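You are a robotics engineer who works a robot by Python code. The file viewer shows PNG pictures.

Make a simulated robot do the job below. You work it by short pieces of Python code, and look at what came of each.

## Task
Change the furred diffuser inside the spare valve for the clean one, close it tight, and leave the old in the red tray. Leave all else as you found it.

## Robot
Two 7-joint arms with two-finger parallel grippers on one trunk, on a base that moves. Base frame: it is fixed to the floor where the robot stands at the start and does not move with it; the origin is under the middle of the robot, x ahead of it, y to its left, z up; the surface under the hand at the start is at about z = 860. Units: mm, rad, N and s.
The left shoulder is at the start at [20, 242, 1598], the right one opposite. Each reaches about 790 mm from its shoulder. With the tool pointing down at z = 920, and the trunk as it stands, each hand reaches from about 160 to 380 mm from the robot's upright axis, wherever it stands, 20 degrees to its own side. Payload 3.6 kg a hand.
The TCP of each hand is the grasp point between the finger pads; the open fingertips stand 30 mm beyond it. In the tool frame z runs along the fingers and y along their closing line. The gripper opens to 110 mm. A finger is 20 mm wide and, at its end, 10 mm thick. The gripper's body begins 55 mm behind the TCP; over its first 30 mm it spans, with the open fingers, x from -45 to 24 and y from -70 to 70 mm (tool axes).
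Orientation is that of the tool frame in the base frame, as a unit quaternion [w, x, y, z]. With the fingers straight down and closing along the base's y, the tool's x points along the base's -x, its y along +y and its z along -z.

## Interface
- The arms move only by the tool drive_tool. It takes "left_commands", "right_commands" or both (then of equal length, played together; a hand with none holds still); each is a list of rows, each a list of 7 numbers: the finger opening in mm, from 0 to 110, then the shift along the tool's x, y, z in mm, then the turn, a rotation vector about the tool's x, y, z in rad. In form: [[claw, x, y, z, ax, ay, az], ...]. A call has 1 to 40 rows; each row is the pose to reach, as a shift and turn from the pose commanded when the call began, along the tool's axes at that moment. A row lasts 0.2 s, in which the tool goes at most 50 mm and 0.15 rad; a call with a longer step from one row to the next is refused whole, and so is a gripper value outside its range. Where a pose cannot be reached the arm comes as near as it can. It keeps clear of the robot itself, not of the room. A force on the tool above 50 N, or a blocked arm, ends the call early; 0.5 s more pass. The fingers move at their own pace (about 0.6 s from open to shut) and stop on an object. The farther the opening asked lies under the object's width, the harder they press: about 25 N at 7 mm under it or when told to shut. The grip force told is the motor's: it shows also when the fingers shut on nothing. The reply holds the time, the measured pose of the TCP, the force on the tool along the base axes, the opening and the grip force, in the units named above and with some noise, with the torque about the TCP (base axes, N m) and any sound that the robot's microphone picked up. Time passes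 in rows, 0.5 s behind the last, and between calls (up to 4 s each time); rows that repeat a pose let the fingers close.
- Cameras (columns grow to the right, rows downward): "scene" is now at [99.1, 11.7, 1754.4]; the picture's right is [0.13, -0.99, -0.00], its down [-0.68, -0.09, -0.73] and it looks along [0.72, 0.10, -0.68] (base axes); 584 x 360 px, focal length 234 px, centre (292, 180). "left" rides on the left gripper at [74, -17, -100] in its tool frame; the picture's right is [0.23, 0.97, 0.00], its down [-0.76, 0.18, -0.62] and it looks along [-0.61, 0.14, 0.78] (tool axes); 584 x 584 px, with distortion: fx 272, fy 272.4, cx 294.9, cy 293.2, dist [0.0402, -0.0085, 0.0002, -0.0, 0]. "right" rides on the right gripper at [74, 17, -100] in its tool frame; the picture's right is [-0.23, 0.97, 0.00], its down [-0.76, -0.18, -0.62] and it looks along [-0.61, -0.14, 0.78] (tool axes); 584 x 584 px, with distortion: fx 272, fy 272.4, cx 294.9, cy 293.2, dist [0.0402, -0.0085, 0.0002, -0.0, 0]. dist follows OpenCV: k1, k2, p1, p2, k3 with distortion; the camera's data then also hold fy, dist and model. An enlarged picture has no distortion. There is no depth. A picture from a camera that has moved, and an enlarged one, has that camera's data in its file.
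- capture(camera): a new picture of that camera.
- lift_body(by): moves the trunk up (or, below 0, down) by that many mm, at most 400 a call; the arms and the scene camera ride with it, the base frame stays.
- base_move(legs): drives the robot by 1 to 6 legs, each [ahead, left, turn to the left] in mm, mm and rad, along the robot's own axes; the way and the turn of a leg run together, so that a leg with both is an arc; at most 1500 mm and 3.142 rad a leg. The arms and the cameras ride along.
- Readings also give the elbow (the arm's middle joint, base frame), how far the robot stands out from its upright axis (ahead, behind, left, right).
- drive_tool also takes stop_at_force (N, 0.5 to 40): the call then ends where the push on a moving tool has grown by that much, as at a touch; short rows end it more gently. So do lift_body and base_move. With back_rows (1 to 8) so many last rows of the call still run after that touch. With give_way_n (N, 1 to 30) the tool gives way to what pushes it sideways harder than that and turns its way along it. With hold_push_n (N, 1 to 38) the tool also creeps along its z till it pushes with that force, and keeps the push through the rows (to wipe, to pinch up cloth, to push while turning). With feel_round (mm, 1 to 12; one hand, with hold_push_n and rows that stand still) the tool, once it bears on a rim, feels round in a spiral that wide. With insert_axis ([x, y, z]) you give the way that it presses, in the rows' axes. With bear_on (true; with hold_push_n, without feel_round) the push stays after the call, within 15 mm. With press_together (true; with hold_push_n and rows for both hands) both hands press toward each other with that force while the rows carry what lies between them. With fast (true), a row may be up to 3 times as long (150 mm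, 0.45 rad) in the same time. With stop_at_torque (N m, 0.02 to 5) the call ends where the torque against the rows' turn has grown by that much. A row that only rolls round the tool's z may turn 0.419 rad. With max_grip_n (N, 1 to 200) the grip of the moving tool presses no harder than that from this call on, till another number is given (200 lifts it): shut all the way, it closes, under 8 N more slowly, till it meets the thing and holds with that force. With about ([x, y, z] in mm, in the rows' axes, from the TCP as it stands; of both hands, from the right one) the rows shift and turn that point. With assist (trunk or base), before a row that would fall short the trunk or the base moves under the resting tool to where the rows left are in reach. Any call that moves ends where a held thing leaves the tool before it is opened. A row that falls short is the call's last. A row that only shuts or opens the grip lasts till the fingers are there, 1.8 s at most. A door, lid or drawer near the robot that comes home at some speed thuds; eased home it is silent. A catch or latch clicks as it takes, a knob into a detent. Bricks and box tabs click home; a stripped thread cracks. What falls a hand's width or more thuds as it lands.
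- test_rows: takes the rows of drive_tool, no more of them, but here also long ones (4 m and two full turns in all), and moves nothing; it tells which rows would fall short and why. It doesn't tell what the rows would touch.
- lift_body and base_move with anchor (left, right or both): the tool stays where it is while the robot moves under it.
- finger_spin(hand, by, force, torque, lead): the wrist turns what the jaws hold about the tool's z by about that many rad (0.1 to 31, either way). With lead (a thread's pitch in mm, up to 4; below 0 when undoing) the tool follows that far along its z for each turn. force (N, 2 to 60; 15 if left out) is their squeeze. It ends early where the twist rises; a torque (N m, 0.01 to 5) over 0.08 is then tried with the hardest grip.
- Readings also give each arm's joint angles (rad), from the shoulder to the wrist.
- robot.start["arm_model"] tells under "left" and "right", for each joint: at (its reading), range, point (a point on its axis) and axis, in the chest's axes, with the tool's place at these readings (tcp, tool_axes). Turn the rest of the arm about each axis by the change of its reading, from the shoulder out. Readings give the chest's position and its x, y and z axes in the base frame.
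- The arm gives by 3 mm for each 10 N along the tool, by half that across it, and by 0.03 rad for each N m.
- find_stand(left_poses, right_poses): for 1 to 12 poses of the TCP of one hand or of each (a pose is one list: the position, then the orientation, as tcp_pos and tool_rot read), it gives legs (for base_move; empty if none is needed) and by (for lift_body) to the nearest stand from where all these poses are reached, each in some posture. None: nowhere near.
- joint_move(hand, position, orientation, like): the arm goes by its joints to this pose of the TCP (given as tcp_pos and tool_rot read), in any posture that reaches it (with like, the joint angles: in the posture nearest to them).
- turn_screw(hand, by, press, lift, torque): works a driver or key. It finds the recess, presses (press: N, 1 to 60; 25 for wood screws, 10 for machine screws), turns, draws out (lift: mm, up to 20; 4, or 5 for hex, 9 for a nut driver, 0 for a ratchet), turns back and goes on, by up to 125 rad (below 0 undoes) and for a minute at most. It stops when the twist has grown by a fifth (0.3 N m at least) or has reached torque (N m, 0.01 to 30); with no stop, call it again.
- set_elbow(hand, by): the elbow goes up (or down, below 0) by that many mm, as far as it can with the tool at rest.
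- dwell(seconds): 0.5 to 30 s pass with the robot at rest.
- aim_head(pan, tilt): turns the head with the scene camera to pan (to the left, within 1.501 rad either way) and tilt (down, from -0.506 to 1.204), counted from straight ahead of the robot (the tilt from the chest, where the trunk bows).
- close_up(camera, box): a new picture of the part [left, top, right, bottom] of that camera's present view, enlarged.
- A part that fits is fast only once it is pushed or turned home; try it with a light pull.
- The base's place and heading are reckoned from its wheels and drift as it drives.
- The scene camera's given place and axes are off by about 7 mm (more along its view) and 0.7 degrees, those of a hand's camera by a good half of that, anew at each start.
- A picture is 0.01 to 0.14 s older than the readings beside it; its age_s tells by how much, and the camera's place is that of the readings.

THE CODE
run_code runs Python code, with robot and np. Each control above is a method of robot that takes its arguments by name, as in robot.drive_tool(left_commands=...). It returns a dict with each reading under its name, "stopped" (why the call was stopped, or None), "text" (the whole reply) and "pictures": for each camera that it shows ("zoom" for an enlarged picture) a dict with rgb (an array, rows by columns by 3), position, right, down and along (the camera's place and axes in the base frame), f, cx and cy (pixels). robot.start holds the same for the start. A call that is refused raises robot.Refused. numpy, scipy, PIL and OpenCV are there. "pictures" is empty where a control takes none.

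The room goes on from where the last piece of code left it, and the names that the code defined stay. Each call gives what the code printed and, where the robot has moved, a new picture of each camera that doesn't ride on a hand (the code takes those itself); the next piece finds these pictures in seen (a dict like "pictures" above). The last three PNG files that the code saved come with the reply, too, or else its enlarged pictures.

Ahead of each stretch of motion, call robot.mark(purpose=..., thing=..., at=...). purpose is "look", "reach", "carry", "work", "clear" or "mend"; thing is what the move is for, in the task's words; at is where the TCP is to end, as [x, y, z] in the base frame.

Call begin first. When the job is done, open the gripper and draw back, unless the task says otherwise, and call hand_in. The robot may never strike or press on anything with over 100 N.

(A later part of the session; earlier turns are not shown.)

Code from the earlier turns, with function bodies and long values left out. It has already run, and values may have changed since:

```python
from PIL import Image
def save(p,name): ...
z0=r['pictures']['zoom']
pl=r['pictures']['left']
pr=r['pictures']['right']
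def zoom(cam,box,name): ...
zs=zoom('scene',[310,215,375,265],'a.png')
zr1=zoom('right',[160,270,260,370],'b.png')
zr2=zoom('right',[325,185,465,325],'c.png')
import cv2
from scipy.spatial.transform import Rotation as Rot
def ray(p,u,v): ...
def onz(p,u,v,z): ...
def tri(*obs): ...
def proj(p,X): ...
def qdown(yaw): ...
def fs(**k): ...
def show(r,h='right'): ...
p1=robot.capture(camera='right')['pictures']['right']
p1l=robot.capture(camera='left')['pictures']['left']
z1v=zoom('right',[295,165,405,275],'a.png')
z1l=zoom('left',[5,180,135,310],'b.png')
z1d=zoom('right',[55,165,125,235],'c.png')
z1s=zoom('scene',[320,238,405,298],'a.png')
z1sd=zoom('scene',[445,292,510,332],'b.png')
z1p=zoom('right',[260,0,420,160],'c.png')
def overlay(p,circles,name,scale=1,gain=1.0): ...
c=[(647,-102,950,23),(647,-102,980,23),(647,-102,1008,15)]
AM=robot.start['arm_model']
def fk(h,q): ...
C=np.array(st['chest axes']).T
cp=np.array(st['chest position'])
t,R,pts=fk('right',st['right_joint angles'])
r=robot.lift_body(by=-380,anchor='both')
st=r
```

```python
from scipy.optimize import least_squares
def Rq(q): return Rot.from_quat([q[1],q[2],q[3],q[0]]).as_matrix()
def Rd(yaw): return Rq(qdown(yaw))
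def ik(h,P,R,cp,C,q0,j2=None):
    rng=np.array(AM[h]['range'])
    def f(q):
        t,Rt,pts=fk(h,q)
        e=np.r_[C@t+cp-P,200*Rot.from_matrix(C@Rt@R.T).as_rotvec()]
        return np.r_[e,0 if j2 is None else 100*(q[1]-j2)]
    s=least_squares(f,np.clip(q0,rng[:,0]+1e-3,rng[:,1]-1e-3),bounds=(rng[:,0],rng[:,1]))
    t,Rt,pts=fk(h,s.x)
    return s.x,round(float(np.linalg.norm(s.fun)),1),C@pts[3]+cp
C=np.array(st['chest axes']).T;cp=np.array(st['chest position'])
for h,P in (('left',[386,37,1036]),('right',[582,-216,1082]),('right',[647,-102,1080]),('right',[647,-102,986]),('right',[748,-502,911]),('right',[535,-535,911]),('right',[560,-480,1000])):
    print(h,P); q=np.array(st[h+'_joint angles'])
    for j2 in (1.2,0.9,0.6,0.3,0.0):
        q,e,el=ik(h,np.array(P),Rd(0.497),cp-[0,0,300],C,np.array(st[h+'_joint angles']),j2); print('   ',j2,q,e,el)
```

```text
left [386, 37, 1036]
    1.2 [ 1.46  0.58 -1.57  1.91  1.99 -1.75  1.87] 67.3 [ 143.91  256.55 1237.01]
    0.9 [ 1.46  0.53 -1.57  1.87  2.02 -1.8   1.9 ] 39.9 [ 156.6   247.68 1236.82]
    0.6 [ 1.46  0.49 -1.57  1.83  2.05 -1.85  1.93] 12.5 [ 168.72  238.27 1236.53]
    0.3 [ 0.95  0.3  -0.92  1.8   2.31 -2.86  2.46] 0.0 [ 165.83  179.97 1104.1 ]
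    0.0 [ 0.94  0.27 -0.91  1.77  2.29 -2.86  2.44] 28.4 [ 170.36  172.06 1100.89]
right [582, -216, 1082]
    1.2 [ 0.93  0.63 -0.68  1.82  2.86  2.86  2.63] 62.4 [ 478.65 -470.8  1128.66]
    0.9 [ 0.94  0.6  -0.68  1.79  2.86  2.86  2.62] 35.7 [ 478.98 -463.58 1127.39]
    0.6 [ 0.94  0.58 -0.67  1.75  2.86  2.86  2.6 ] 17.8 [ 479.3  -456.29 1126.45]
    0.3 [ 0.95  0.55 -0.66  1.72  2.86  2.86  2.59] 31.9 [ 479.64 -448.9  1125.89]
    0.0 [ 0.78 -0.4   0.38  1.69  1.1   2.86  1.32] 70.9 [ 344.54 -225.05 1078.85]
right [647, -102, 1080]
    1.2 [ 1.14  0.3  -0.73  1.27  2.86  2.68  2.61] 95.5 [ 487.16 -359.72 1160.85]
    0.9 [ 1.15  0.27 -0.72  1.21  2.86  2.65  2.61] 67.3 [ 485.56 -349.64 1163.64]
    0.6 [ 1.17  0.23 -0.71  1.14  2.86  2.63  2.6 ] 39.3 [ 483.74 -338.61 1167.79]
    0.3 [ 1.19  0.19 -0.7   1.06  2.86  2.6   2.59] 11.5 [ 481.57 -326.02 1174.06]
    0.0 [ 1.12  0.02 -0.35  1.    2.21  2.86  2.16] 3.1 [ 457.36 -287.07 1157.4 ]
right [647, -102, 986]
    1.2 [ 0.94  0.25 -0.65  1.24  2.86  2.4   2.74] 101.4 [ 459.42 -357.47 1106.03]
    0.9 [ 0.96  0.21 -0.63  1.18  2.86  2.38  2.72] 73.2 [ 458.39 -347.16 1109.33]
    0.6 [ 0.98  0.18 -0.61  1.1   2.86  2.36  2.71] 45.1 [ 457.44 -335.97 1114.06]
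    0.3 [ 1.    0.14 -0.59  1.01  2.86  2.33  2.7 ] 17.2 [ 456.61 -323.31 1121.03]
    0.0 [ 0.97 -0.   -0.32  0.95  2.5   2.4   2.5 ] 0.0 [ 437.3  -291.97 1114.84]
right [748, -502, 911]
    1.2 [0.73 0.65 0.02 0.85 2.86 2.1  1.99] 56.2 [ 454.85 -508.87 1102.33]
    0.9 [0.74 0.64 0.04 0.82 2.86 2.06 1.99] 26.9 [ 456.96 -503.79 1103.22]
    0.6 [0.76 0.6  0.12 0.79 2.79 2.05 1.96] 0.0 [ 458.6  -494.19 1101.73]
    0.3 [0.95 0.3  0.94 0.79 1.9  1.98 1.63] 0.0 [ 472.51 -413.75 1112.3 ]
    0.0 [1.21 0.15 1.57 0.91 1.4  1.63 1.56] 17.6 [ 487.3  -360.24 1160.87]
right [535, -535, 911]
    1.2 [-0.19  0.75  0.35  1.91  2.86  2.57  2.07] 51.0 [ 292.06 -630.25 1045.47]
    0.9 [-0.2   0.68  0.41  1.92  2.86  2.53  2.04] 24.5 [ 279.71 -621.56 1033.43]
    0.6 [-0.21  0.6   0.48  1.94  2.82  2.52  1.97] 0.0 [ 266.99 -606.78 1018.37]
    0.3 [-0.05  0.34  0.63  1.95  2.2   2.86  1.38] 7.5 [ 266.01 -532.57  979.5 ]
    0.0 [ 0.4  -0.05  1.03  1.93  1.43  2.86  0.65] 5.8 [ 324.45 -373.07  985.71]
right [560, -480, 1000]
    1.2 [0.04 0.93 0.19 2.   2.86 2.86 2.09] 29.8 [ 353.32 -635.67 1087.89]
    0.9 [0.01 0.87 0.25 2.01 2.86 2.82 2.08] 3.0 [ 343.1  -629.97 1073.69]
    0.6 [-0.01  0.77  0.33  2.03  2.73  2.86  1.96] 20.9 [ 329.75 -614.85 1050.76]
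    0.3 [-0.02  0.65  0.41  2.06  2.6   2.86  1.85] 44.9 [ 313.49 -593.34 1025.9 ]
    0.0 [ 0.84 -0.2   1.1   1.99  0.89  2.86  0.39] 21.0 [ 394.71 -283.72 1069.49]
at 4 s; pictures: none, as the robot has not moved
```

```python
from scipy.interpolate import PchipInterpolator
from scipy.spatial.transform import Slerp
def pose(h,s=None):
    s=s or st
    return np.array(s[h+'_tcp_pos'],float),Rq(s[h+'_tool_rot'])
def rows_to(h,pts,R1,claw,n=None,step=35,rstep=0.11,claw0=None,P0=None,R0=None,blend=25):
    P,R=pose(h)
    if P0 is not None:P=np.array(P0,float)
    if R0 is not None:R=R0
    if R1 is None:R1=R
    W=[P]+[np.array(p,float) for p in pts]
    path=[W[0]]
    for i in range(1,len(W)-1):
        a=W[i-1]-W[i];b=W[i+1]-W[i];la=np.linalg.norm(a);lb=np.linalg.norm(b)
        A=W[i]+a/la*min(blend,la/2);B=W[i]+b/lb*min(blend,lb/2)
        for t in np.linspace(0,1,12): path.append((1-t)**2*A+2*t*(1-t)*W[i]+t*t*B)
    path.append(W[-1]);path=np.array(path)
    s=np.r_[0,np.cumsum(np.linalg.norm(np.diff(path,axis=0),axis=1)+1e-9)]
    rv=Rot.from_matrix(R.T@R1).as_rotvec()
    if n is None:n=max(2,int(np.ceil(max(s[-1]/step,np.linalg.norm(rv)/rstep))))
    rows=[]
    for k in range(1,n+1):
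        t=k/n;u=0.5*t+0.5*(3*t*t-2*t**3)
        p=np.array([np.interp(u*s[-1],s,path[:,j]) for j in range(3)])
        c=claw if claw0 is None else claw0+(claw-claw0)*t
        rows.append([float(c)]+[float(x) for x in R.T@(p-P)]+[float(x) for x in rv*u])
    return rows
RL=Rot.from_euler('z',-0.65).as_matrix()@Rot.from_euler('y',-0.9).as_matrix()@Rd(0)
print(RL)
lr=rows_to('left',[[410,85,1180]],RL,110,n=14)
for yaw in (0.497,0.2,-0.1):
    rr=rows_to('right',[[640,-110,1212]],Rd(yaw),110,n=14)
    print(robot.test_rows(left_commands=lr,right_commands=rr)['text'])
for yaw in (-1.0,-0.5,0,0.5,1.0,2.0,3.0):
    print(yaw,ik('right',np.array([647,-102,986]),Rd(yaw),cp-[0,0,300],C,np.array([0.97,0,-0.32,0.95,2.5,2.4,2.5]),0.0))
for j2 in (0,0.2,0.4):print(ik('left',np.array([410,85,1020]),RL,cp-[0,0,300],C,np.array(st['left_joint angles']),j2))
```

```text
[[-0.49  0.61  0.62]
 [ 0.38  0.8  -0.47]
 [-0.78  0.   -0.62]]
every row is in reach
every row is in reach
every row is in reach
-1.0 (array([ 0.91, -0.3 ,  0.34,  1.18,  1.4 ,  2.86,  3.  ]), 66.9, array([ 384.58, -234.83, 1104.9 ]))
-0.5 (array([ 0.91, -0.17,  0.05,  1.07,  1.87,  2.68,  3.  ]), 30.9, array([ 406.04, -261.53, 1100.84]))
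0 (array([ 0.97, -0.  , -0.32,  0.95,  2.5 ,  2.4 ,  2.99]), 0.0, array([ 437.32, -291.95, 1114.89]))
0.5 (array([ 0.97, -0.  , -0.32,  0.95,  2.5 ,  2.4 ,  2.49]), 0.0, array([ 437.3 , -291.97, 1114.84]))
1.0 (array([ 0.97,  0.  , -0.32,  0.95,  2.5 ,  2.4 ,  1.99]), 0.0, array([ 437.29, -291.98, 1114.82]))
2.0 (array([ 0.97,  0.  , -0.32,  0.95,  2.5 ,  2.4 ,  0.99]), 0.0, array([ 437.31, -291.98, 1114.84]))
3.0 (array([ 0.97,  0.  , -0.32,  0.95,  2.5 ,  2.4 , -0.01]), 0.0, array([ 437.35, -291.95, 1114.94]))
(array([ 0.31,  0.  ,  0.02,  1.94,  1.55, -2.13, -0.07]), 0.0, array([ 80.52,  55.31, 980.18]))
(array([ 0.33,  0.2 , -0.14,  1.94,  1.56, -1.89, -0.07]), 0.0, array([ 54.45, 106.65, 986.7 ]))
(array([ 0.37,  0.4 , -0.31,  1.94,  1.57, -1.64, -0.07]), 0.0, array([  33.87,  158.33, 1007.16]))
at 4 s; pictures: scene
```

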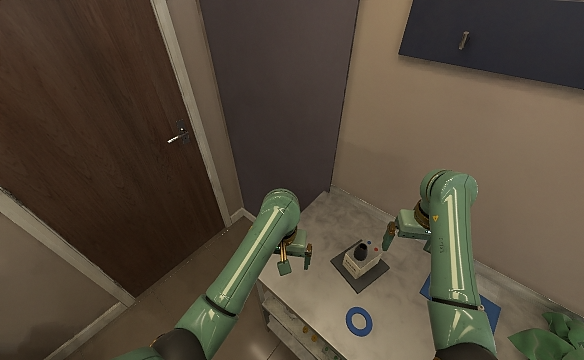

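```python
robot.mark(purpose="reach",thing="nozzle of the spare valve",at=[645,-104,1065])
rr=rows_to('right',[[645,-104,1212]],Rd(0.497),80,n=14,claw0=110)
r=robot.drive_tool(left_commands=lr,right_commands=rr);st=r;show(r);show(r,'left')
if r['stopped'] is None:
    r=robot.lift_body(by=-150);st=r;print(r['text'])
p2=robot.capture(camera='right')['pictures']['right']; save(p2,'a.png')
p2l=robot.capture(camera='left')['pictures']['left']; save(p2l,'b.png')
```

```text
stopped: None | t 8.8
   tcp_pos [646.8, -104.3, 1210.4]
   tool_rot [0.002, -0.246, 0.969, 0.002]
   contact_force [-0.3, -0.1, -0.7]
   torque [-0.01, 0.03, -0.04]
   finger_gap 79.5
   grip_force 0.1
   joint angles [0.894, -0.243, 0.243, 0.819, 2.107, 2.061, 2.438]
   elbow [395.8, -250.1, 1395.3]
stopped: None | t 8.8
   tcp_pos [409.4, 84.2, 1181.1]
   tool_rot [0.413, 0.287, 0.853, -0.14]
   contact_force [-0.5, -0.6, 0.4]
   torque [0.01, 0.0, -0.01]
   finger_gap 110.0
   grip_force 0.0
   joint angles [0.241, 0.412, -0.429, 1.641, 1.456, -1.211, -0.536]
   elbow [4.6, 141.2, 1290.0]
clock: 11.3
left_tcp_pos: [409.1, 83.9, 1032.4]
left_tool_rot: [0.413, 0.287, 0.853, -0.139]
left_contact_force: [-0.8, 0.4, -0.5]
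left_torque: [0.03, 0.01, -0.02]
left_finger_gap: 110.0
left_grip_force: 0.1
left_joint angles: [0.407, 0.63, -0.761, 1.669, 1.503, -0.906, -0.487]
left_elbow: [4.0, 201.9, 1180.0]
right_tcp_pos: [647.2, -104.1, 1062.5]
right_tool_rot: [0.002, -0.246, 0.969, 0.002]
right_contact_force: [0.0, 0.0, -0.1]
right_torque: [-0.04, 0.03, 0.01]
right_finger_gap: 79.5
right_grip_force: 0.0
right_joint angles: [0.963, -0.412, 0.663, 0.881, 1.752, 1.96, 2.318]
right_elbow: [377.3, -213.5, 1261.0]
trunk travel left (down, up): [-529.0, 234.0]
robot x, y, heading: [69.2, -228.2, 0.497]
stands out: [625.0, 287.0, 488.0, 312.0]
chest position: [75.7, -223.9, 1415.9]
chest axes: [[0.8804, 0.4737, -0.0195], [-0.4738, 0.8806, -0.0001], [0.0172, 0.0093, 0.9998]]
head pan, tilt: [0.133, 0.75]
at 11 s; pictures: scene, a.png, b.png
```

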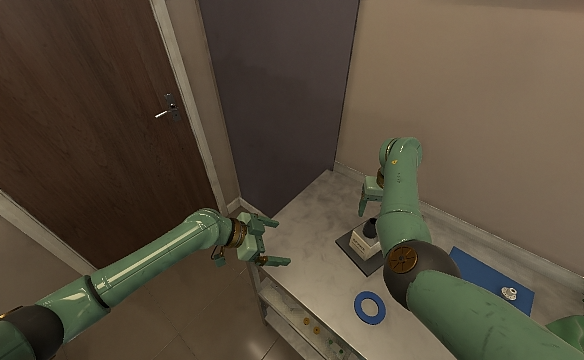

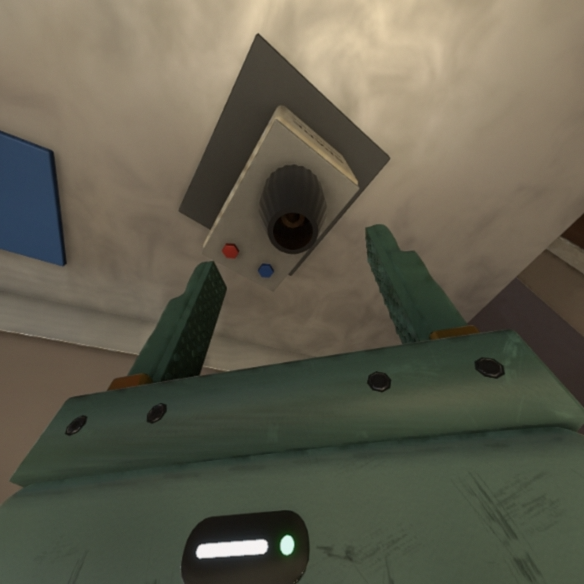

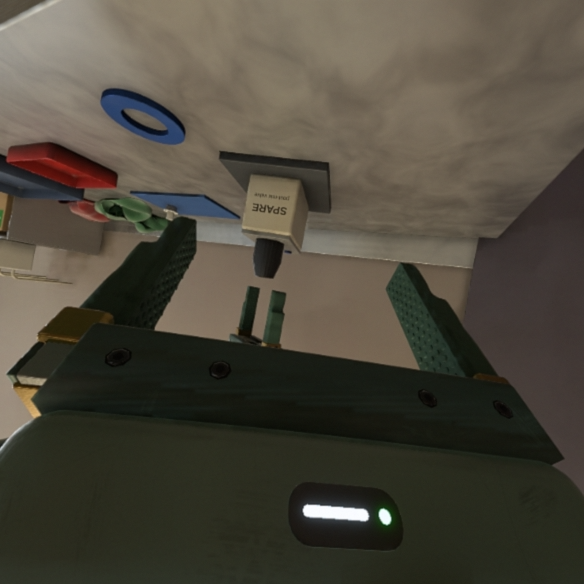

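```python
z2v=zoom('right',[235,150,350,265],'a.png')
z2l=zoom('left',[215,210,325,320],'b.png')
c=[(647,-102,950,22.5),(647,-102,980,22.5),(647,-102,1008,15)]
overlay(z2v,c,'a.png',gain=1.8);overlay(z2l,c,'b.png',gain=1.8)
z2d=zoom('left',[135,180,205,250],'c.png')
C=np.array(st['chest axes']).T;cp=np.array(st['chest position'])
for dz in (100,140):
  for P in ([647,-102,1062],[748,-502,911]):
    for j2 in (-0.4,-0.2,0,0.2,0.4):print(dz,P,ik('right',np.array(P),Rd(0.5),cp-[-8,-4,dz],C,np.array(st['right_joint angles']),j2))
```

```text
100 [647, -102, 1062] (array([ 0.99, -0.4 ,  0.43,  1.1 ,  1.54,  2.51,  1.97]), 0.0, array([ 388.37, -205.01, 1172.59]))
100 [647, -102, 1062] (array([ 0.94, -0.2 ,  0.05,  1.1 ,  1.8 ,  2.72,  2.02]), 0.0, array([ 416.51, -246.62, 1153.22]))
100 [647, -102, 1062] (array([ 0.96, -0.  , -0.29,  1.1 ,  2.26,  2.69,  2.28]), 0.0, array([ 448.14, -288.71, 1155.1 ]))
100 [647, -102, 1062] (array([ 1.05,  0.18, -0.65,  1.11,  2.86,  2.47,  2.68]), 2.0, array([ 478.7 , -326.17, 1176.66]))
100 [647, -102, 1062] (array([ 1.04,  0.21, -0.66,  1.16,  2.86,  2.48,  2.68]), 20.6, array([ 479.48, -334.41, 1172.68]))
100 [748, -502, 911] (array([1.12, 0.06, 1.57, 1.05, 1.56, 1.52, 1.54]), 52.4, array([ 480.66, -333.68, 1175.34]))
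100 [748, -502, 911] (array([1.12, 0.1 , 1.57, 0.98, 1.54, 1.54, 1.56]), 35.2, array([ 485.64, -346.63, 1177.14]))
100 [748, -502, 911] (array([1.12, 0.15, 1.57, 0.89, 1.52, 1.56, 1.59]), 18.3, array([ 490.68, -361.84, 1179.48]))
100 [748, -502, 911] (array([1.13, 0.22, 1.57, 0.77, 1.5 , 1.57, 1.63]), 2.1, array([ 495.9 , -381.16, 1182.8 ]))
100 [748, -502, 911] (array([0.78, 0.4 , 0.63, 0.75, 2.35, 1.92, 1.8 ]), 0.0, array([ 465.54, -444.76, 1128.32]))
140 [647, -102, 1062] (array([ 1.05, -0.4 ,  0.41,  1.13,  1.35,  2.72,  1.79]), 0.0, array([ 395.34, -200.81, 1148.52]))
140 [647, -102, 1062] (array([ 1.02, -0.25,  0.14,  1.09,  1.56,  2.86,  1.83]), 8.7, array([ 419.06, -231.31, 1135.27]))
140 [647, -102, 1062] (array([ 1.05,  0.04, -0.36,  1.1 ,  2.22,  2.86,  2.19]), 5.6, array([ 463.59, -291.49, 1137.48]))
140 [647, -102, 1062] (array([ 1.13,  0.2 , -0.68,  1.13,  2.84,  2.6 ,  2.61]), 0.0, array([ 489.26, -326.12, 1158.85]))
140 [647, -102, 1062] (array([ 1.12,  0.23, -0.7 ,  1.18,  2.86,  2.6 ,  2.63]), 18.1, array([ 491.27, -335.25, 1156.36]))
140 [748, -502, 911] (array([1.2 , 0.03, 1.57, 1.13, 1.47, 1.6 , 1.47]), 49.4, array([ 487.32, -322.67, 1157.25]))
140 [748, -502, 911] (array([1.2 , 0.08, 1.57, 1.06, 1.45, 1.62, 1.48]), 31.9, array([ 492.15, -334.92, 1158.66]))
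140 [748, -502, 911] (array([1.2 , 0.12, 1.57, 0.98, 1.43, 1.65, 1.5 ]), 14.6, array([ 496.99, -348.98, 1160.42]))
140 [748, -502, 911] (array([1.04, 0.2 , 1.25, 0.9 , 1.66, 1.87, 1.52]), 0.0, array([ 487.69, -378.15, 1127.6 ]))
140 [748, -502, 911] (array([0.77, 0.4 , 0.59, 0.9 , 2.26, 2.13, 1.69]), 0.0, array([ 464.64, -444.38, 1087.08]))
at 11 s; pictures: a.png, b.png, c.png
```

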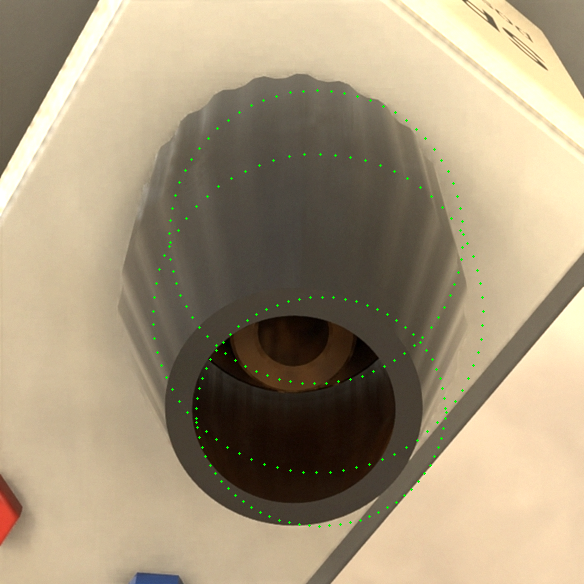

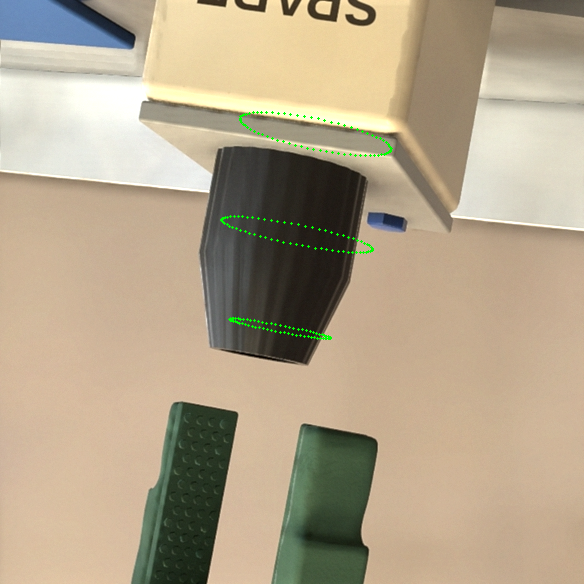

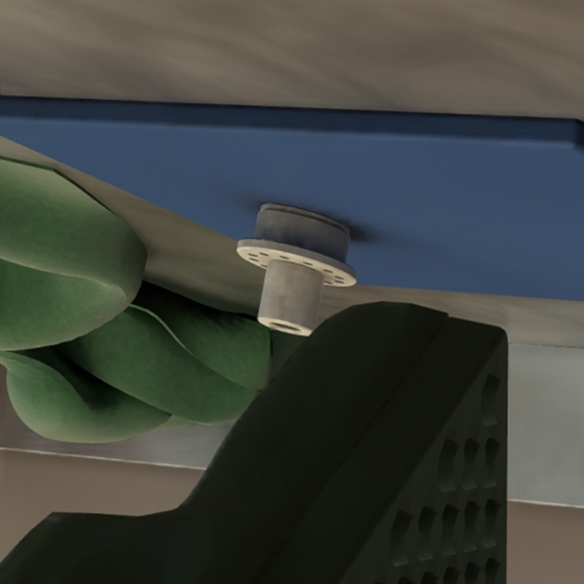

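```python
def zg(cam,box,name,gain=1.0):
    p=robot.close_up(camera=cam,box=box)['pictures']['zoom']
    Image.fromarray(np.clip(np.asarray(p['rgb']).astype(float)*gain,0,255).astype(np.uint8)).save(name);return p
st2=st
z2a=zg('right',[185,100,385,300],'a.png')
z2f1=zg('right',[165,245,255,335],'b.png',2.5)
z2f2=zg('right',[345,210,435,300],'c.png',2.0)
```

```text
at 11 s; pictures: a.png, b.png, c.png
```

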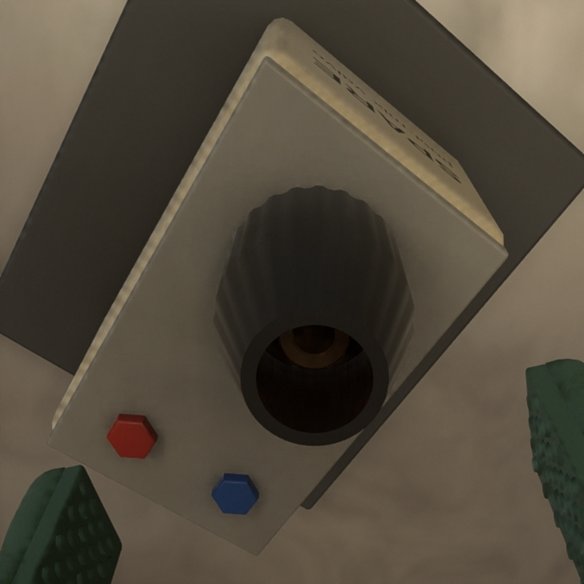

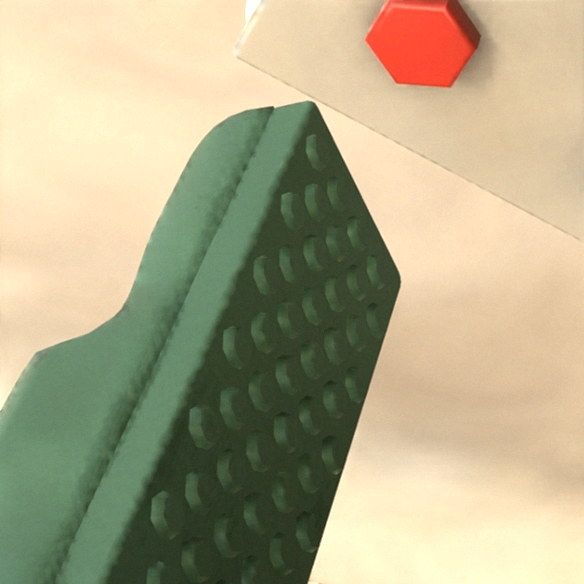

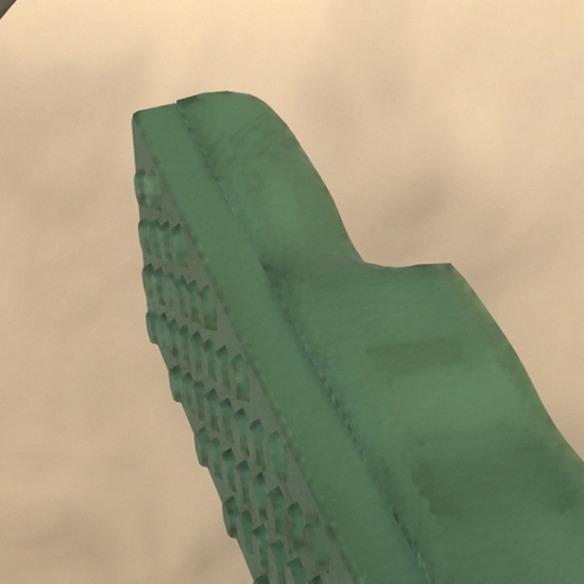

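```python
z2lp=zg('left',[205,135,345,275],'a.png')
z2sd=zg('scene',[440,240,550,325],'b.png')
z2p=zg('right',[165,20,405,260],'c.png')
```

```text
at 11 s; pictures: a.png, b.png, c.png
```

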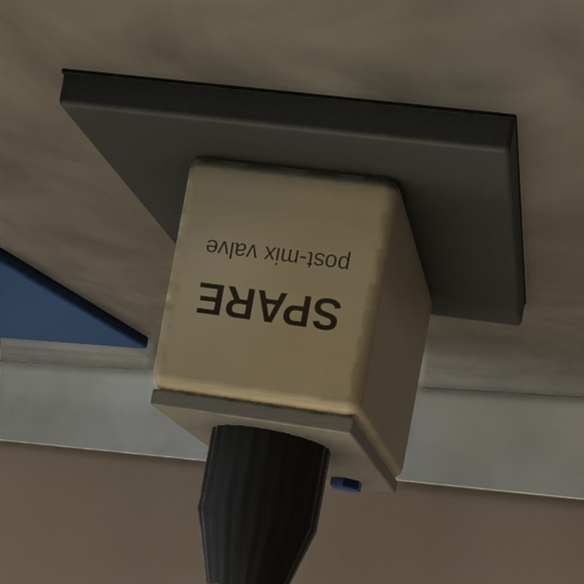

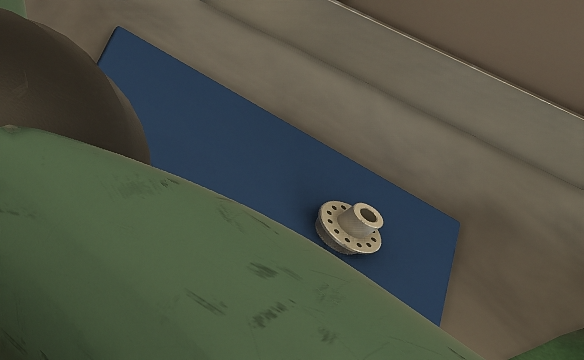

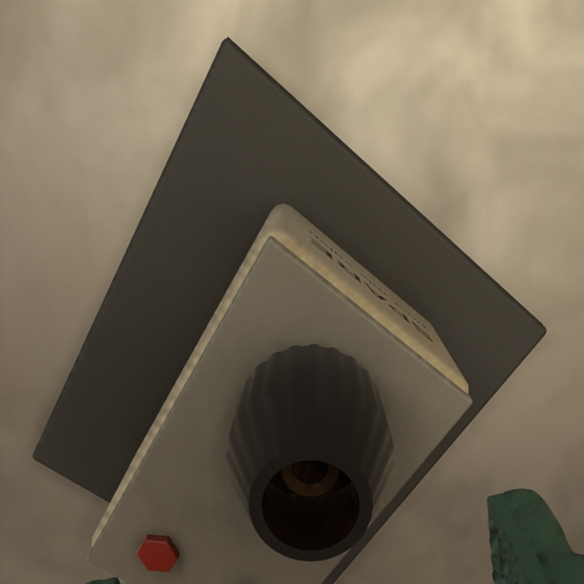

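```python
# obs: (point, camera, station, picture, u, v)
OBS=[]
def add(name,*L):
    for c,s,p,u,v in L: OBS.append((name,c,s,p,u,v))
add('N',('r',1,z1v,393.5,427),('l',1,z1l,188,426),('s',1,z1s,286,81),('s',0,zs,297,108),('r',2,z2v,293.5,410),('l',2,z2l,259,356))
add('Tnr',('r',1,z1v,331,133),('l',1,z1l,285,155),('s',0,zs,326,246),('r',0,zr2,275,239),('l',2,z2l,140,114),('r',2,z2a,268,58),('s',1,z1s,271,206))
add('Tnl',('r',1,z1v,535,295),('l',1,z1l,512,364),('l',2,z2l,389,148),('s',0,zs,198,190),('s',1,z1s,187,111),('r',2,z2a,508,256))
add('Tfr',('r',1,z1v,45,481),('l',1,z1l,27,337),('s',0,zs,388,84),('r',0,zr2,183,495),('r',2,z2a,47,443))
add('Tfl',('s',0,zs,271,39),('r',0,zr2,353,510),('l',1,z1l,260,509),('l',2,z2l,451,232),('r',2,z2a,258,556))
add('red',('s',0,zs,349,91),('r',0,zr2,242,472),('r',1,z1v,136,474),('s',1,z1s,364,94),('r',2,z2a,131,438))
add('blue',('s',0,zs,291,68),('r',0,zr2,325,479),('r',1,z1v,231,535),('s',1,z1s,323,52),('l',2,z2l,386,228),('r',2,z2a,235,496))
add('D',('r',1,z1d,233,331),('r',0,zr1,258.5,331),('s',1,z1sd,284.5,167),('l',2,z2d,285,327),('s',2,z2sd,368,215))
add('Pnr',('r',0,zr2,137,58),('s',0,z0,296,284),('s',1,z1s,256,352),('r',2,z2p,225,42),('l',2,z2lp,60,100))
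add('Pnl',('r',0,zr2,505,101),('s',0,zs,100,287),('s',1,z1s,96,155),('r',2,z2p,547,331),('l',2,z2lp,512,152))
add('Pfr',('r',0,zr2,48,410),('s',0,zs,437,163),('s',1,z1s,445,200),('r',2,z2p,32,458),('l',1,z1l,72,145))
add('Pfl',('s',0,zs,206,69),('s',1,z1s,279,31),('r',2,z2a,309,510),('l',2,z2lp,521,325))
add('ring',('r',0,pr,324.5,150.5),('l',0,pl,82.5,156),('r',1,z1p,259,192),('l',1,p1l,84,63),('l',2,p2l,143,119))
add('Mfr',('r',0,zr1,190,402),('r',1,z1d,25,467),('s',1,z1sd,459,174),('s',2,z2sd,460,222))
add('Mfl',('r',0,pr,285,331),('r',1,p1,194,263),('r',2,p2,64,265),('s',2,z2sd,118,26),('l',2,z2lp,147,348))
g=st2['right_finger_gap']/2+0.6
Pt,Rt=pose('right',st2)
FIX={'fA+':Pt+Rt@[10,-g,30],'fA-':Pt+Rt@[-10,-g,30],'fB+':Pt+Rt@[10,g,30]}
add('fA+',('r',2,z2f1,313,99),('l',2,z2l,182,402));add('fA-',('r',2,z2f1,403,280),('l',2,z2l,239,411));add('fB+',('r',2,z2f2,132,111),('l',2,z2l,301,424))
for k in FIX: print(k,proj(z2f1,FIX[k]),proj(z2f2,FIX[k]),proj(z2l,FIX[k]))
def corr(p,e,stn=None):
    q=dict(p);M=np.array([p['right'],p['down'],p['along']]).T
    q['position']=np.array(p['position'])+M@e[:3];M=M@Rot.from_rotvec(e[3:]).as_matrix()
    if stn is not None:
        Rz=Rot.from_rotvec(stn[3:]).as_matrix();M=Rz@M;q['position']=q['position']+stn[:3]
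    q['right'],q['down'],q['along']=M.T;return q
def BA(verbose=True):
    names=sorted({o[0] for o in OBS if o[0] not in FIX});views=sorted({(o[1],o[2]) for o in OBS})
    X0=np.array([tri(*[(o[3],o[4],o[5]) for o in OBS if o[0]==n])[0] for n in names])
    nv=len(views)
    def un(x): return dict(zip('rls',x[:18].reshape(3,6))),x[18:21],dict(zip(views,x[21:21+6*nv].reshape(nv,6))),dict(zip(names,x[21+6*nv:].reshape(-1,3)))
    def f(x):
        E,od,V,X=un(x);X.update(FIX);res=[]
        for n,c,s,p,u,v in OBS:
            P=X[n]
            if s==0:P=Rot.from_euler('z',od[2]).apply(P)+[od[0],od[1],0]
            own=n in FIX and c=='r'
            sig=2.5 if n in FIX else (1.3 if p['f']>300 else 1.0)
            res+=list((proj(corr(p,E[c],None if own else V[(c,s)]),P)-[u,v])/sig)
        for c,k in (('r',.55),('l',.55),('s',1)): res+=list(E[c][:3]/(5*k))+list(E[c][3:]/(0.009*k))
        res+=[od[0]/4,od[1]/4,od[2]/0.008]
        for v in V.values(): res+=list(v[:3]/0.6)+list(v[3:]/0.0015)
        for grp in (['Tnr','Tnl','Tfr','Tfl'],['Pnr','Pnl','Pfr','Pfl'],['Mfr','Mfl']):
            zz=np.array([X[k][2] for k in grp]);res+=list((zz-zz.mean())/0.4)
        return np.array(res)
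    s=least_squares(f,np.r_[np.zeros(21+6*nv),X0.ravel()],loss='soft_l1',x_scale='jac')
    E,od,V,X=un(s.x)
    if verbose:
        print('rms',np.sqrt(np.mean(s.fun**2)),'odo',od*[1,1,1000])
        for c in E:print(c,E[c][:3],np.degrees(E[c][3:]))
        for n in X:print(n,X[n])
        for i,o in enumerate(OBS):
            if np.abs(s.fun[2*i:2*i+2]).max()>2:print('out',o[:3],s.fun[2*i:2*i+2])
    return E,od,V,X
E,od,V,X=BA()
```

```text
fA+ [343.24  46.74] [-822.61  273.02] [176.32 394.47]
fA- [431.93 235.78] [-733.68  462.57] [233.57 405.49]
fB+ [1323.19 -164.38] [159.99  61.32] [291.82 414.54]
rms 0.7274932793531016 odo [-1.49 -1.8   7.7 ]
r [ 1.91 -3.3   0.5 ] [0.3  0.14 0.26]
l [-2.88 -2.69 -2.25] [-0.05  0.08  0.03]
s [-3.8  -0.55  6.91] [ 0.12 -0.35 -0.16]
D [ 736.26 -495.42  902.02]
Mfl [ 825.07 -346.05  867.16]
Mfr [ 796.89 -563.51  867.23]
N [ 638.54 -104.42 1014.77]
Pfl [767.3  -72.46 869.61]
Pfr [ 715.61 -211.96  869.68]
Pnl [608.46 -13.71 869.67]
Pnr [ 556.94 -153.82  869.51]
Tfl [728.43 -99.25 957.97]
Tfr [ 703.83 -166.27  958.02]
Tnl [620.38 -59.63 957.66]
Tnr [ 595.47 -126.49  957.74]
blue [ 705.   -111.1   962.57]
red [ 693.62 -143.07  961.76]
ring [ 477.29 -193.84  863.84]
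out ('N', 'l', 1) [-1.    2.17]
out ('Tnl', 'l', 2) [3.95 4.56]
out ('Pnr', 'r', 2) [ 0.4  -2.38]
out ('Pnl', 'l', 2) [-1.65 -2.08]
at 11 s; pictures: none, as the robot has not moved
```

```python
robot.mark(purpose="reach",thing="nozzle of the spare valve",at=[638.5,-104.4,994])
r=robot.lift_body(by=-100,anchor='both');st=r;print(r['text'])
def go(pts,R=None,claw=None,n=None,step=35,claw0=None,h='right',blend=25,rstep=0.11,**kw):
    global st
    rows=rows_to(h,pts,R,claw,n=n,step=step,claw0=claw0,blend=blend,rstep=rstep)
    t=robot.test_rows(**{h+'_commands':rows})['text']
    if 'every row' not in t: print('TEST:',t); return None
    r=robot.drive_tool(**{h+'_commands':rows},**kw);st=r;brief(r);return r
def brief(r):
    skip=('left_','trunk','robot x','stands','chest axes','head pan')
    print(' | '.join(l for l in r['text'].split('\n') if not l.startswith(skip)))
if r['stopped'] is None:
    go([[638.5,-104.4,1040],[638.5,-104.4,994]],Rd(0.497),66,n=5,claw0=80)
    z3v=zg('right',[190,170,410,390],'a.png',1.6)
    z3l=zg('left',[215,200,325,310],'b.png',1.6)
```

```text
clock: 13.4
left_tcp_pos: [409.1, 83.9, 1032.2]
left_tool_rot: [0.413, 0.287, 0.853, -0.139]
left_contact_force: [0.1, -0.1, -0.4]
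left_torque: [0.03, -0.01, -0.03]
left_finger_gap: 110.0
left_grip_force: 0.0
left_joint angles: [0.543, 0.754, -0.735, 1.963, 1.504, -1.07, -0.124]
left_elbow: [10.8, 241.4, 1111.0]
right_tcp_pos: [646.8, -103.7, 1062.4]
right_tool_rot: [0.003, -0.246, 0.969, 0.002]
right_contact_force: [-0.3, -0.3, 0.3]
right_torque: [0.01, 0.0, 0.01]
right_finger_gap: 79.5
right_grip_force: 0.0
right_joint angles: [1.0, -0.412, 0.417, 1.162, 1.496, 2.552, 1.918]
right_elbow: [386.6, -201.9, 1167.0]
trunk travel left (down, up): [-429.0, 334.0]
robot x, y, heading: [69.2, -228.2, 0.497]
stands out: [621.0, 287.0, 519.0, 312.0]
chest position: [87.6, -216.6, 1316.6]
chest axes: [[0.8792, 0.473, -0.057], [-0.4738, 0.8806, -0.0001], [0.0502, 0.0271, 0.9984]]
head pan, tilt: [0.133, 0.75]
clock: 15.0 | right_tcp_pos: [637.9, -104.7, 993.4] | right_tool_rot: [-0.004, -0.246, 0.969, -0.003] | right_contact_force: [-0.2, -0.9, 0.2] | right_torque: [-0.01, 0.02, 0.01] | right_finger_gap: 65.4 | right_grip_force: 0.2 | right_joint angles: [0.85, -0.276, 0.175, 1.11, 1.892, 2.403, 2.194] | right_elbow: [388.6, -240.1, 1119.7] | right joints allow a turn about the tool's z of: [0.698, -5.76] | chest position: [88.8, -217.9, 1315.6]
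at 15 s; pictures: scene, a.png, b.png
```

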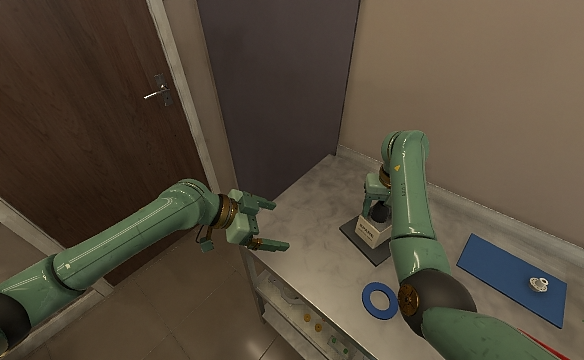

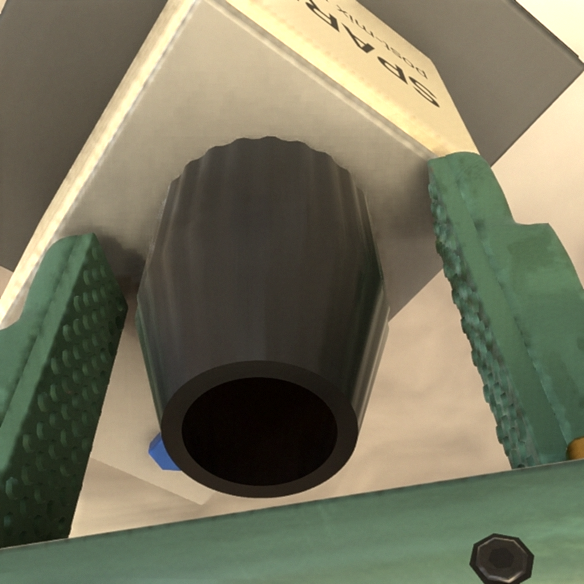

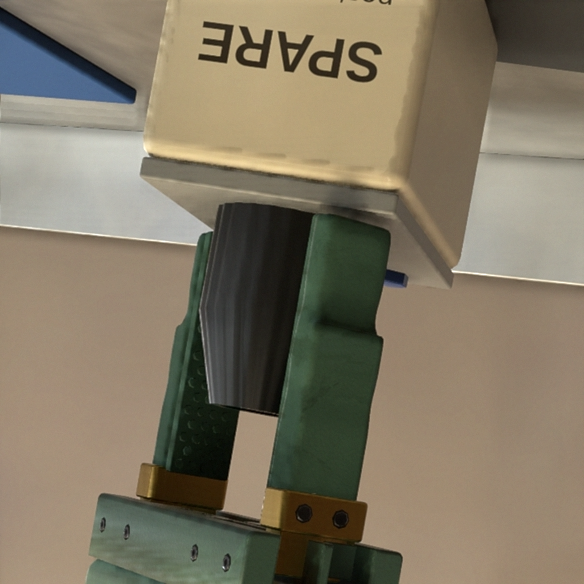

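```python
st3=st
def cc(p,c): return corr(p,E[c])
def circfit(p,pts,z):
    P=np.array([onz(p,u,v,z)[:2] for u,v in pts]);A=np.c_[2*P,np.ones(len(P))];s=np.linalg.lstsq(A,(P**2).sum(1),rcond=None)[0]
    return s[:2],np.sqrt(s[2]+s[:2]@s[:2])
pts=[(160.5,425),(358,427),(260,360),(260,498)]
for z in (1012,1015,1018):print(z,circfit(cc(z3v,'r'),pts,z),circfit(cc(z2v,'r'),[(165.5,410),(422,410),(293,293),(293,526)],z))
c=[(638.5,-104.4,958,22.5),(638.5,-104.4,988,22.5),(638.5,-104.4,1015,14.7)]
overlay(cc(z3v,'r'),c,'a.png',gain=1.8)
print(pose('right'))
```

```text
1012 (array([ 644.13, -102.96]), np.float64(15.228938837832606)) (array([ 640.79, -104.41]), np.float64(14.64610923572603))
1015 (array([ 641.06, -103.68]), np.float64(14.645161798906852)) (array([ 639.38, -104.79]), np.float64(14.347324376542565))
1018 (array([ 637.98, -104.41]), np.float64(14.061384760022085)) (array([ 637.98, -105.17]), np.float64(14.048539517327486))
(array([ 637.9, -104.7,  993.4]), array([[-0.88, -0.48, -0.01],
       [-0.48,  0.88, -0.01],
       [ 0.01, -0.  , -1.  ]]))
at 15 s; pictures: a.png
```

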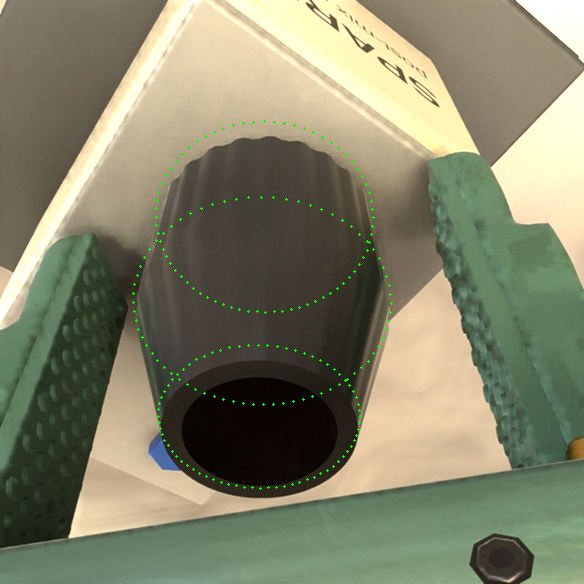

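```python
u=proj(cc(z3v,'r'),[637.98,-104.41,1018]);add('N',('r',3,z3v,*u))
u2=proj(cc(z2v,'r'),[637.98,-105.17,1018]);print(u,u2)
OBS[:]=[(o if not(o[0]=='N' and o[3] is z2v) else ('N','r',2,z2v,*u2)) for o in OBS if not (o[0]=='Tnl' and o[1]=='l' and o[2]==2)]
g=st3['right_finger_gap']/2+0.6;Pt,Rt=pose('right',st3)
FIX.update({'gA+':Pt+Rt@[10,-g,30],'gA-':Pt+Rt@[-10,-g,30],'gB+':Pt+Rt@[10,g,30]})
add('gA+',('r',3,z3v,95,232));add('gA-',('r',3,z3v,127.5,309));add('gB+',('r',3,z3v,428,160))
add('Tnl',('l',2,z2l,394,153))
E,od,V,X=BA()
N=X['N']
c=[(N[0],N[1],X['Tnr'][2],22),(N[0],N[1],X['Tnr'][2]+30,22),(N[0],N[1],N[2],14)]
overlay(corr(z3v,E['r'],V[('r',3)]),c,'a.png',gain=1.8)
```

```text
[259.35 434.75] [293.97 416.02]
rms 0.7002668306714357 odo [-1.63 -1.99  7.7 ]
r [ 1.78 -3.71  0.58] [0.2  0.13 0.29]
l [-2.95 -2.58 -1.97] [-0.07  0.06  0.03]
s [-3.6  -0.81  7.33] [ 0.12 -0.33 -0.14]
D [ 736.46 -495.27  902.31]
Mfl [ 825.36 -346.01  867.45]
Mfr [ 797.07 -563.37  867.53]
N [ 639.13 -104.37 1015.17]
Pfl [767.74 -72.53 869.83]
Pfr [ 716.   -211.96  869.91]
Pnl [608.96 -13.76 869.89]
Pnr [ 557.3  -153.77  869.73]
Tfl [728.74 -99.31 958.21]
Tfr [ 704.11 -166.3   958.25]
Tnl [620.84 -59.6  957.89]
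Tnr [ 595.79 -126.5   957.98]
blue [ 705.36 -111.15  962.79]
red [ 693.93 -143.1   962.  ]
ring [ 477.82 -193.69  863.94]
out ('N', 'l', 1) [-1.43  3.19]
out ('Pnr', 'r', 2) [ 0.31 -2.98]
out ('ring', 'l', 2) [2.17 0.32]
out ('fA-', 'r', 2) [1.22 2.01]
out ('gA+', 'r', 3) [-2.43 -1.91]
at 15 s; pictures: a.png
```

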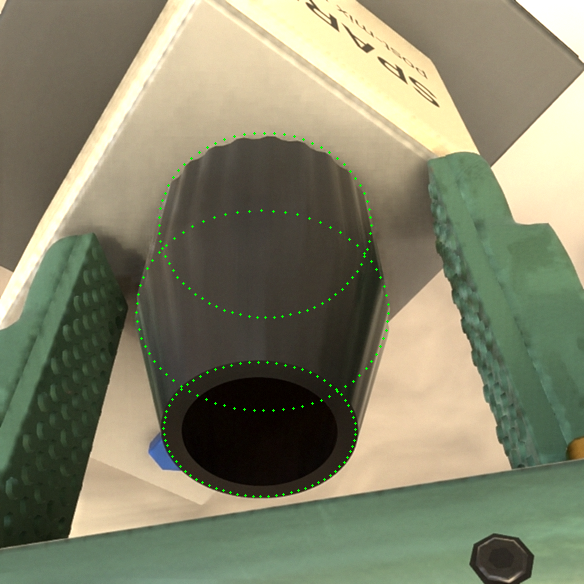

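```python
def drive(rows,**kw):
    global st
    r=robot.drive_tool(right_commands=[[float(x) for x in w] for w in rows],**kw);st=r;brief(r);return r
def yaw(s=None):
    R=pose('right',s)[1];return float(np.arctan2(-R[1,0],-R[0,0]))
rows=rows_to('right',[[639.2,-104.4,993.5]],Rd(0.497),0,n=2)
rows[0][0]=54
drive(rows+[rows[-1]]*2)
robot.mark(purpose="work",thing="nozzle of the spare valve",at=[639.2,-104.4,993.5])
z4a=zg('right',[150,30,510,390],'a.png',1.5);st4=st
r=drive([[0,0,0,0,0,0,-0.07*k] for k in range(1,6)],stop_at_torque=0.9)
print(yaw())
z4b=zg('right',[150,30,510,390],'b.png',1.5)
z4l=zg('left',[205,135,365,295],'c.png',1.5)
```

```text
clock: 16.1 | right_tcp_pos: [637.4, -104.9, 993.1] | right_tool_rot: [0.001, -0.244, 0.97, -0.002] | right_contact_force: [-4.3, -4.0, 2.3] | right_mean force: [-3.85, -3.75, 1.58] | right_torque: [-0.22, -0.22, 0.0] | right_finger_gap: 42.4 | right_grip_force: 24.6 | right_joint angles: [0.846, -0.255, 0.141, 1.11, 1.934, 2.403, 2.218] | right_elbow: [393.0, -243.7, 1124.0] | right joints allow a turn about the tool's z of: [0.698, -5.76] | chest position: [87.1, -217.7, 1316.3]
clock: 17.4 | right_tcp_pos: [637.6, -105.1, 993.3] | right_tool_rot: [0.001, -0.405, 0.914, -0.002] | right_contact_force: [-1.9, -5.5, -0.2] | right_torque: [-0.1, -0.19, -0.11] | right_finger_gap: 42.4 | right_grip_force: 25.5 | right_joint angles: [0.843, -0.232, 0.101, 1.114, 1.969, 2.417, 1.89] | right_elbow: [395.5, -246.8, 1118.1] | right joints allow a turn about the tool's z of: [1.047, -5.411] | chest position: [87.5, -217.7, 1316.2]
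0.8342147151754269
at 17 s; pictures: scene, a.png, b.png, c.png
```

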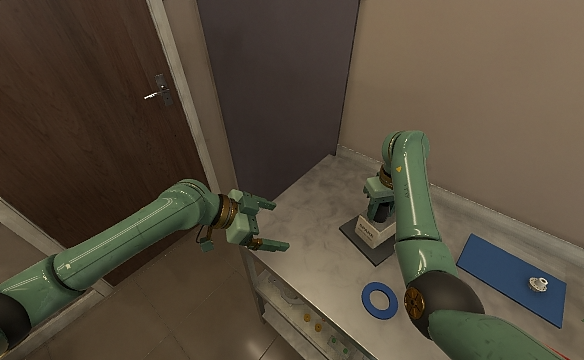

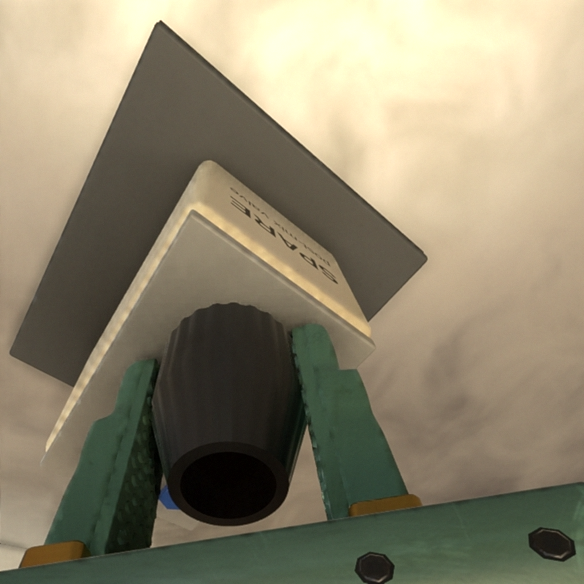

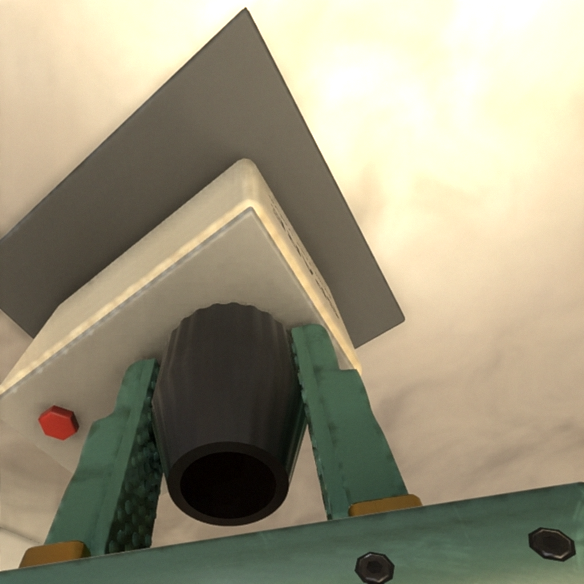

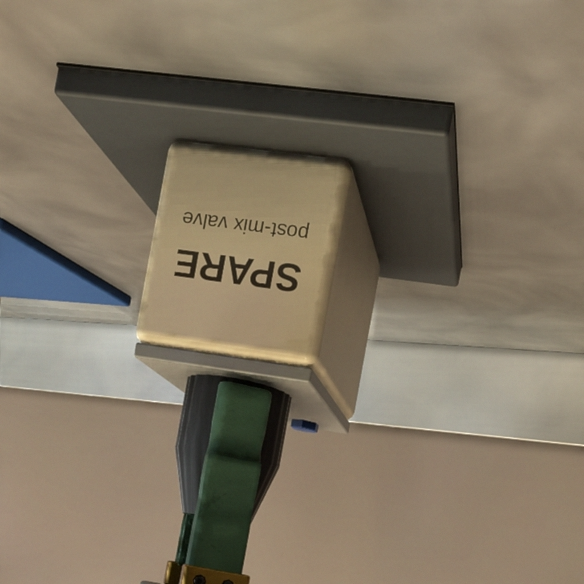

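```python
def tl(v): return pose('right')[1].T@np.array(v,float)
d=tl([-0.4,-0.7,1.0])
r=drive([[0,*(d*min(1,k/3)),0,0,-0.08*k] for k in range(1,18)],stop_at_torque=0.25)
print(yaw())
z5b=zg('right',[150,30,510,390],'b.png',1.5)
z5l=zg('left',[215,200,325,310],'c.png',1.5)
```

```text
clock: 21.2 | right_tcp_pos: [639.3, -105.8, 994.0] | right_tool_rot: [-0.004, 0.893, -0.45, 0.0] | right_contact_force: [1.5, 0.2, 1.6] | right_torque: [-0.02, 0.01, -0.06] | right_finger_gap: 42.4 | right_grip_force: 25.2 | right_joint angles: [0.846, -0.059, -0.185, 1.122, 2.299, 2.442, 0.693] | right_elbow: [421.1, -285.7, 1115.6] | right joints allow a turn about the tool's z of: [2.443, -4.014] | chest position: [88.3, -217.0, 1317.5]
2.2080491357520144
at 21 s; pictures: scene, b.png, c.png
```

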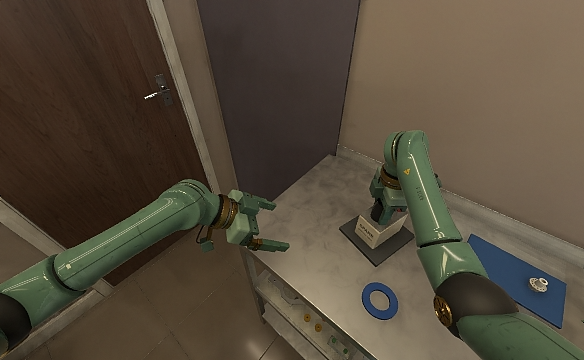

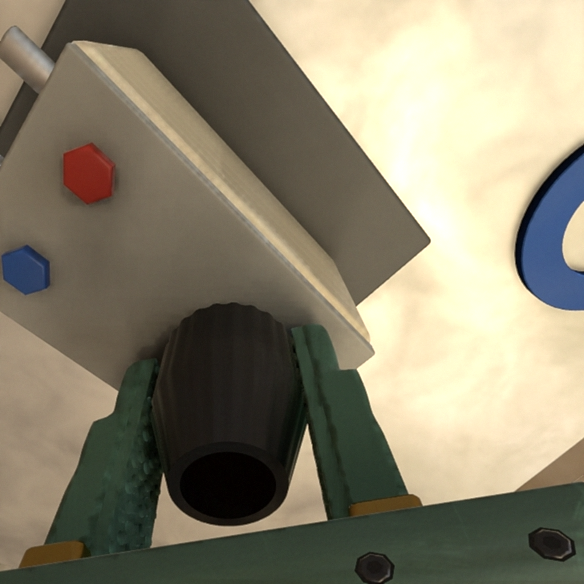

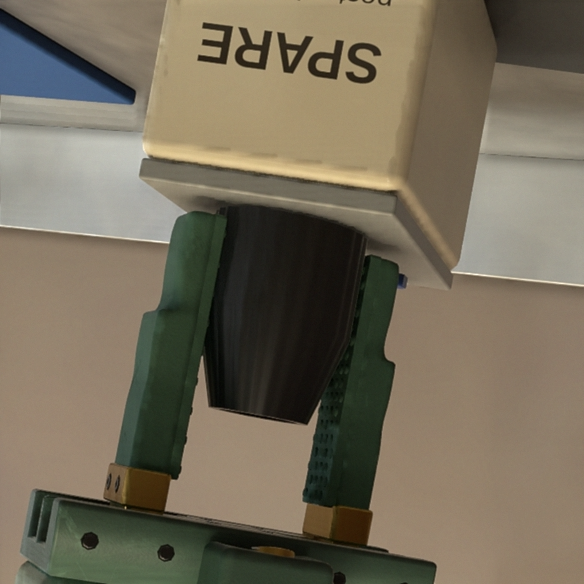

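```python
LOG=[(yaw(st4),st4),(yaw(),st)]
def spin_rows(ang,n,dz0,lead,claw=0,dxy=(0,0)):
    # ang>0 : anticlockwise seen from above (undo), about the true vertical
    ax=tl([0,0,1]);rows=[]
    for k in range(1,n+1):
        a=ang*k/n;w=min(1,k/3)
        rows.append([claw,*tl([dxy[0]*w,dxy[1]*w,dz0*w+lead*a/2/np.pi]),*(ax*a)])
    return rows
r=drive(spin_rows(1.9,13,1.5,3.5),stop_at_torque=0.3);LOG.append((yaw(),st))
print(yaw())
z6b=zg('right',[150,30,510,390],'b.png',1.5)
z6l=zg('left',[215,200,325,310],'c.png',1.5)
```

```text
clock: 24.1 | right_tcp_pos: [639.4, -103.5, 996.0] | right_tool_rot: [-0.002, 0.886, 0.464, -0.002] | right_contact_force: [-1.4, 3.6, -6.3] | right_torque: [0.0, -0.1, -0.06] | right_finger_gap: 42.4 | right_grip_force: 25.0 | right_joint angles: [0.883, 0.035, -0.353, 1.107, 2.522, 2.416, -1.077] | right_elbow: [437.3, -302.7, 1125.7] | right joints allow a turn about the tool's z of: [4.363, -2.094] | chest position: [89.0, -216.5, 1318.3]
-2.17673021382254
at 24 s; pictures: scene, b.png, c.png
```

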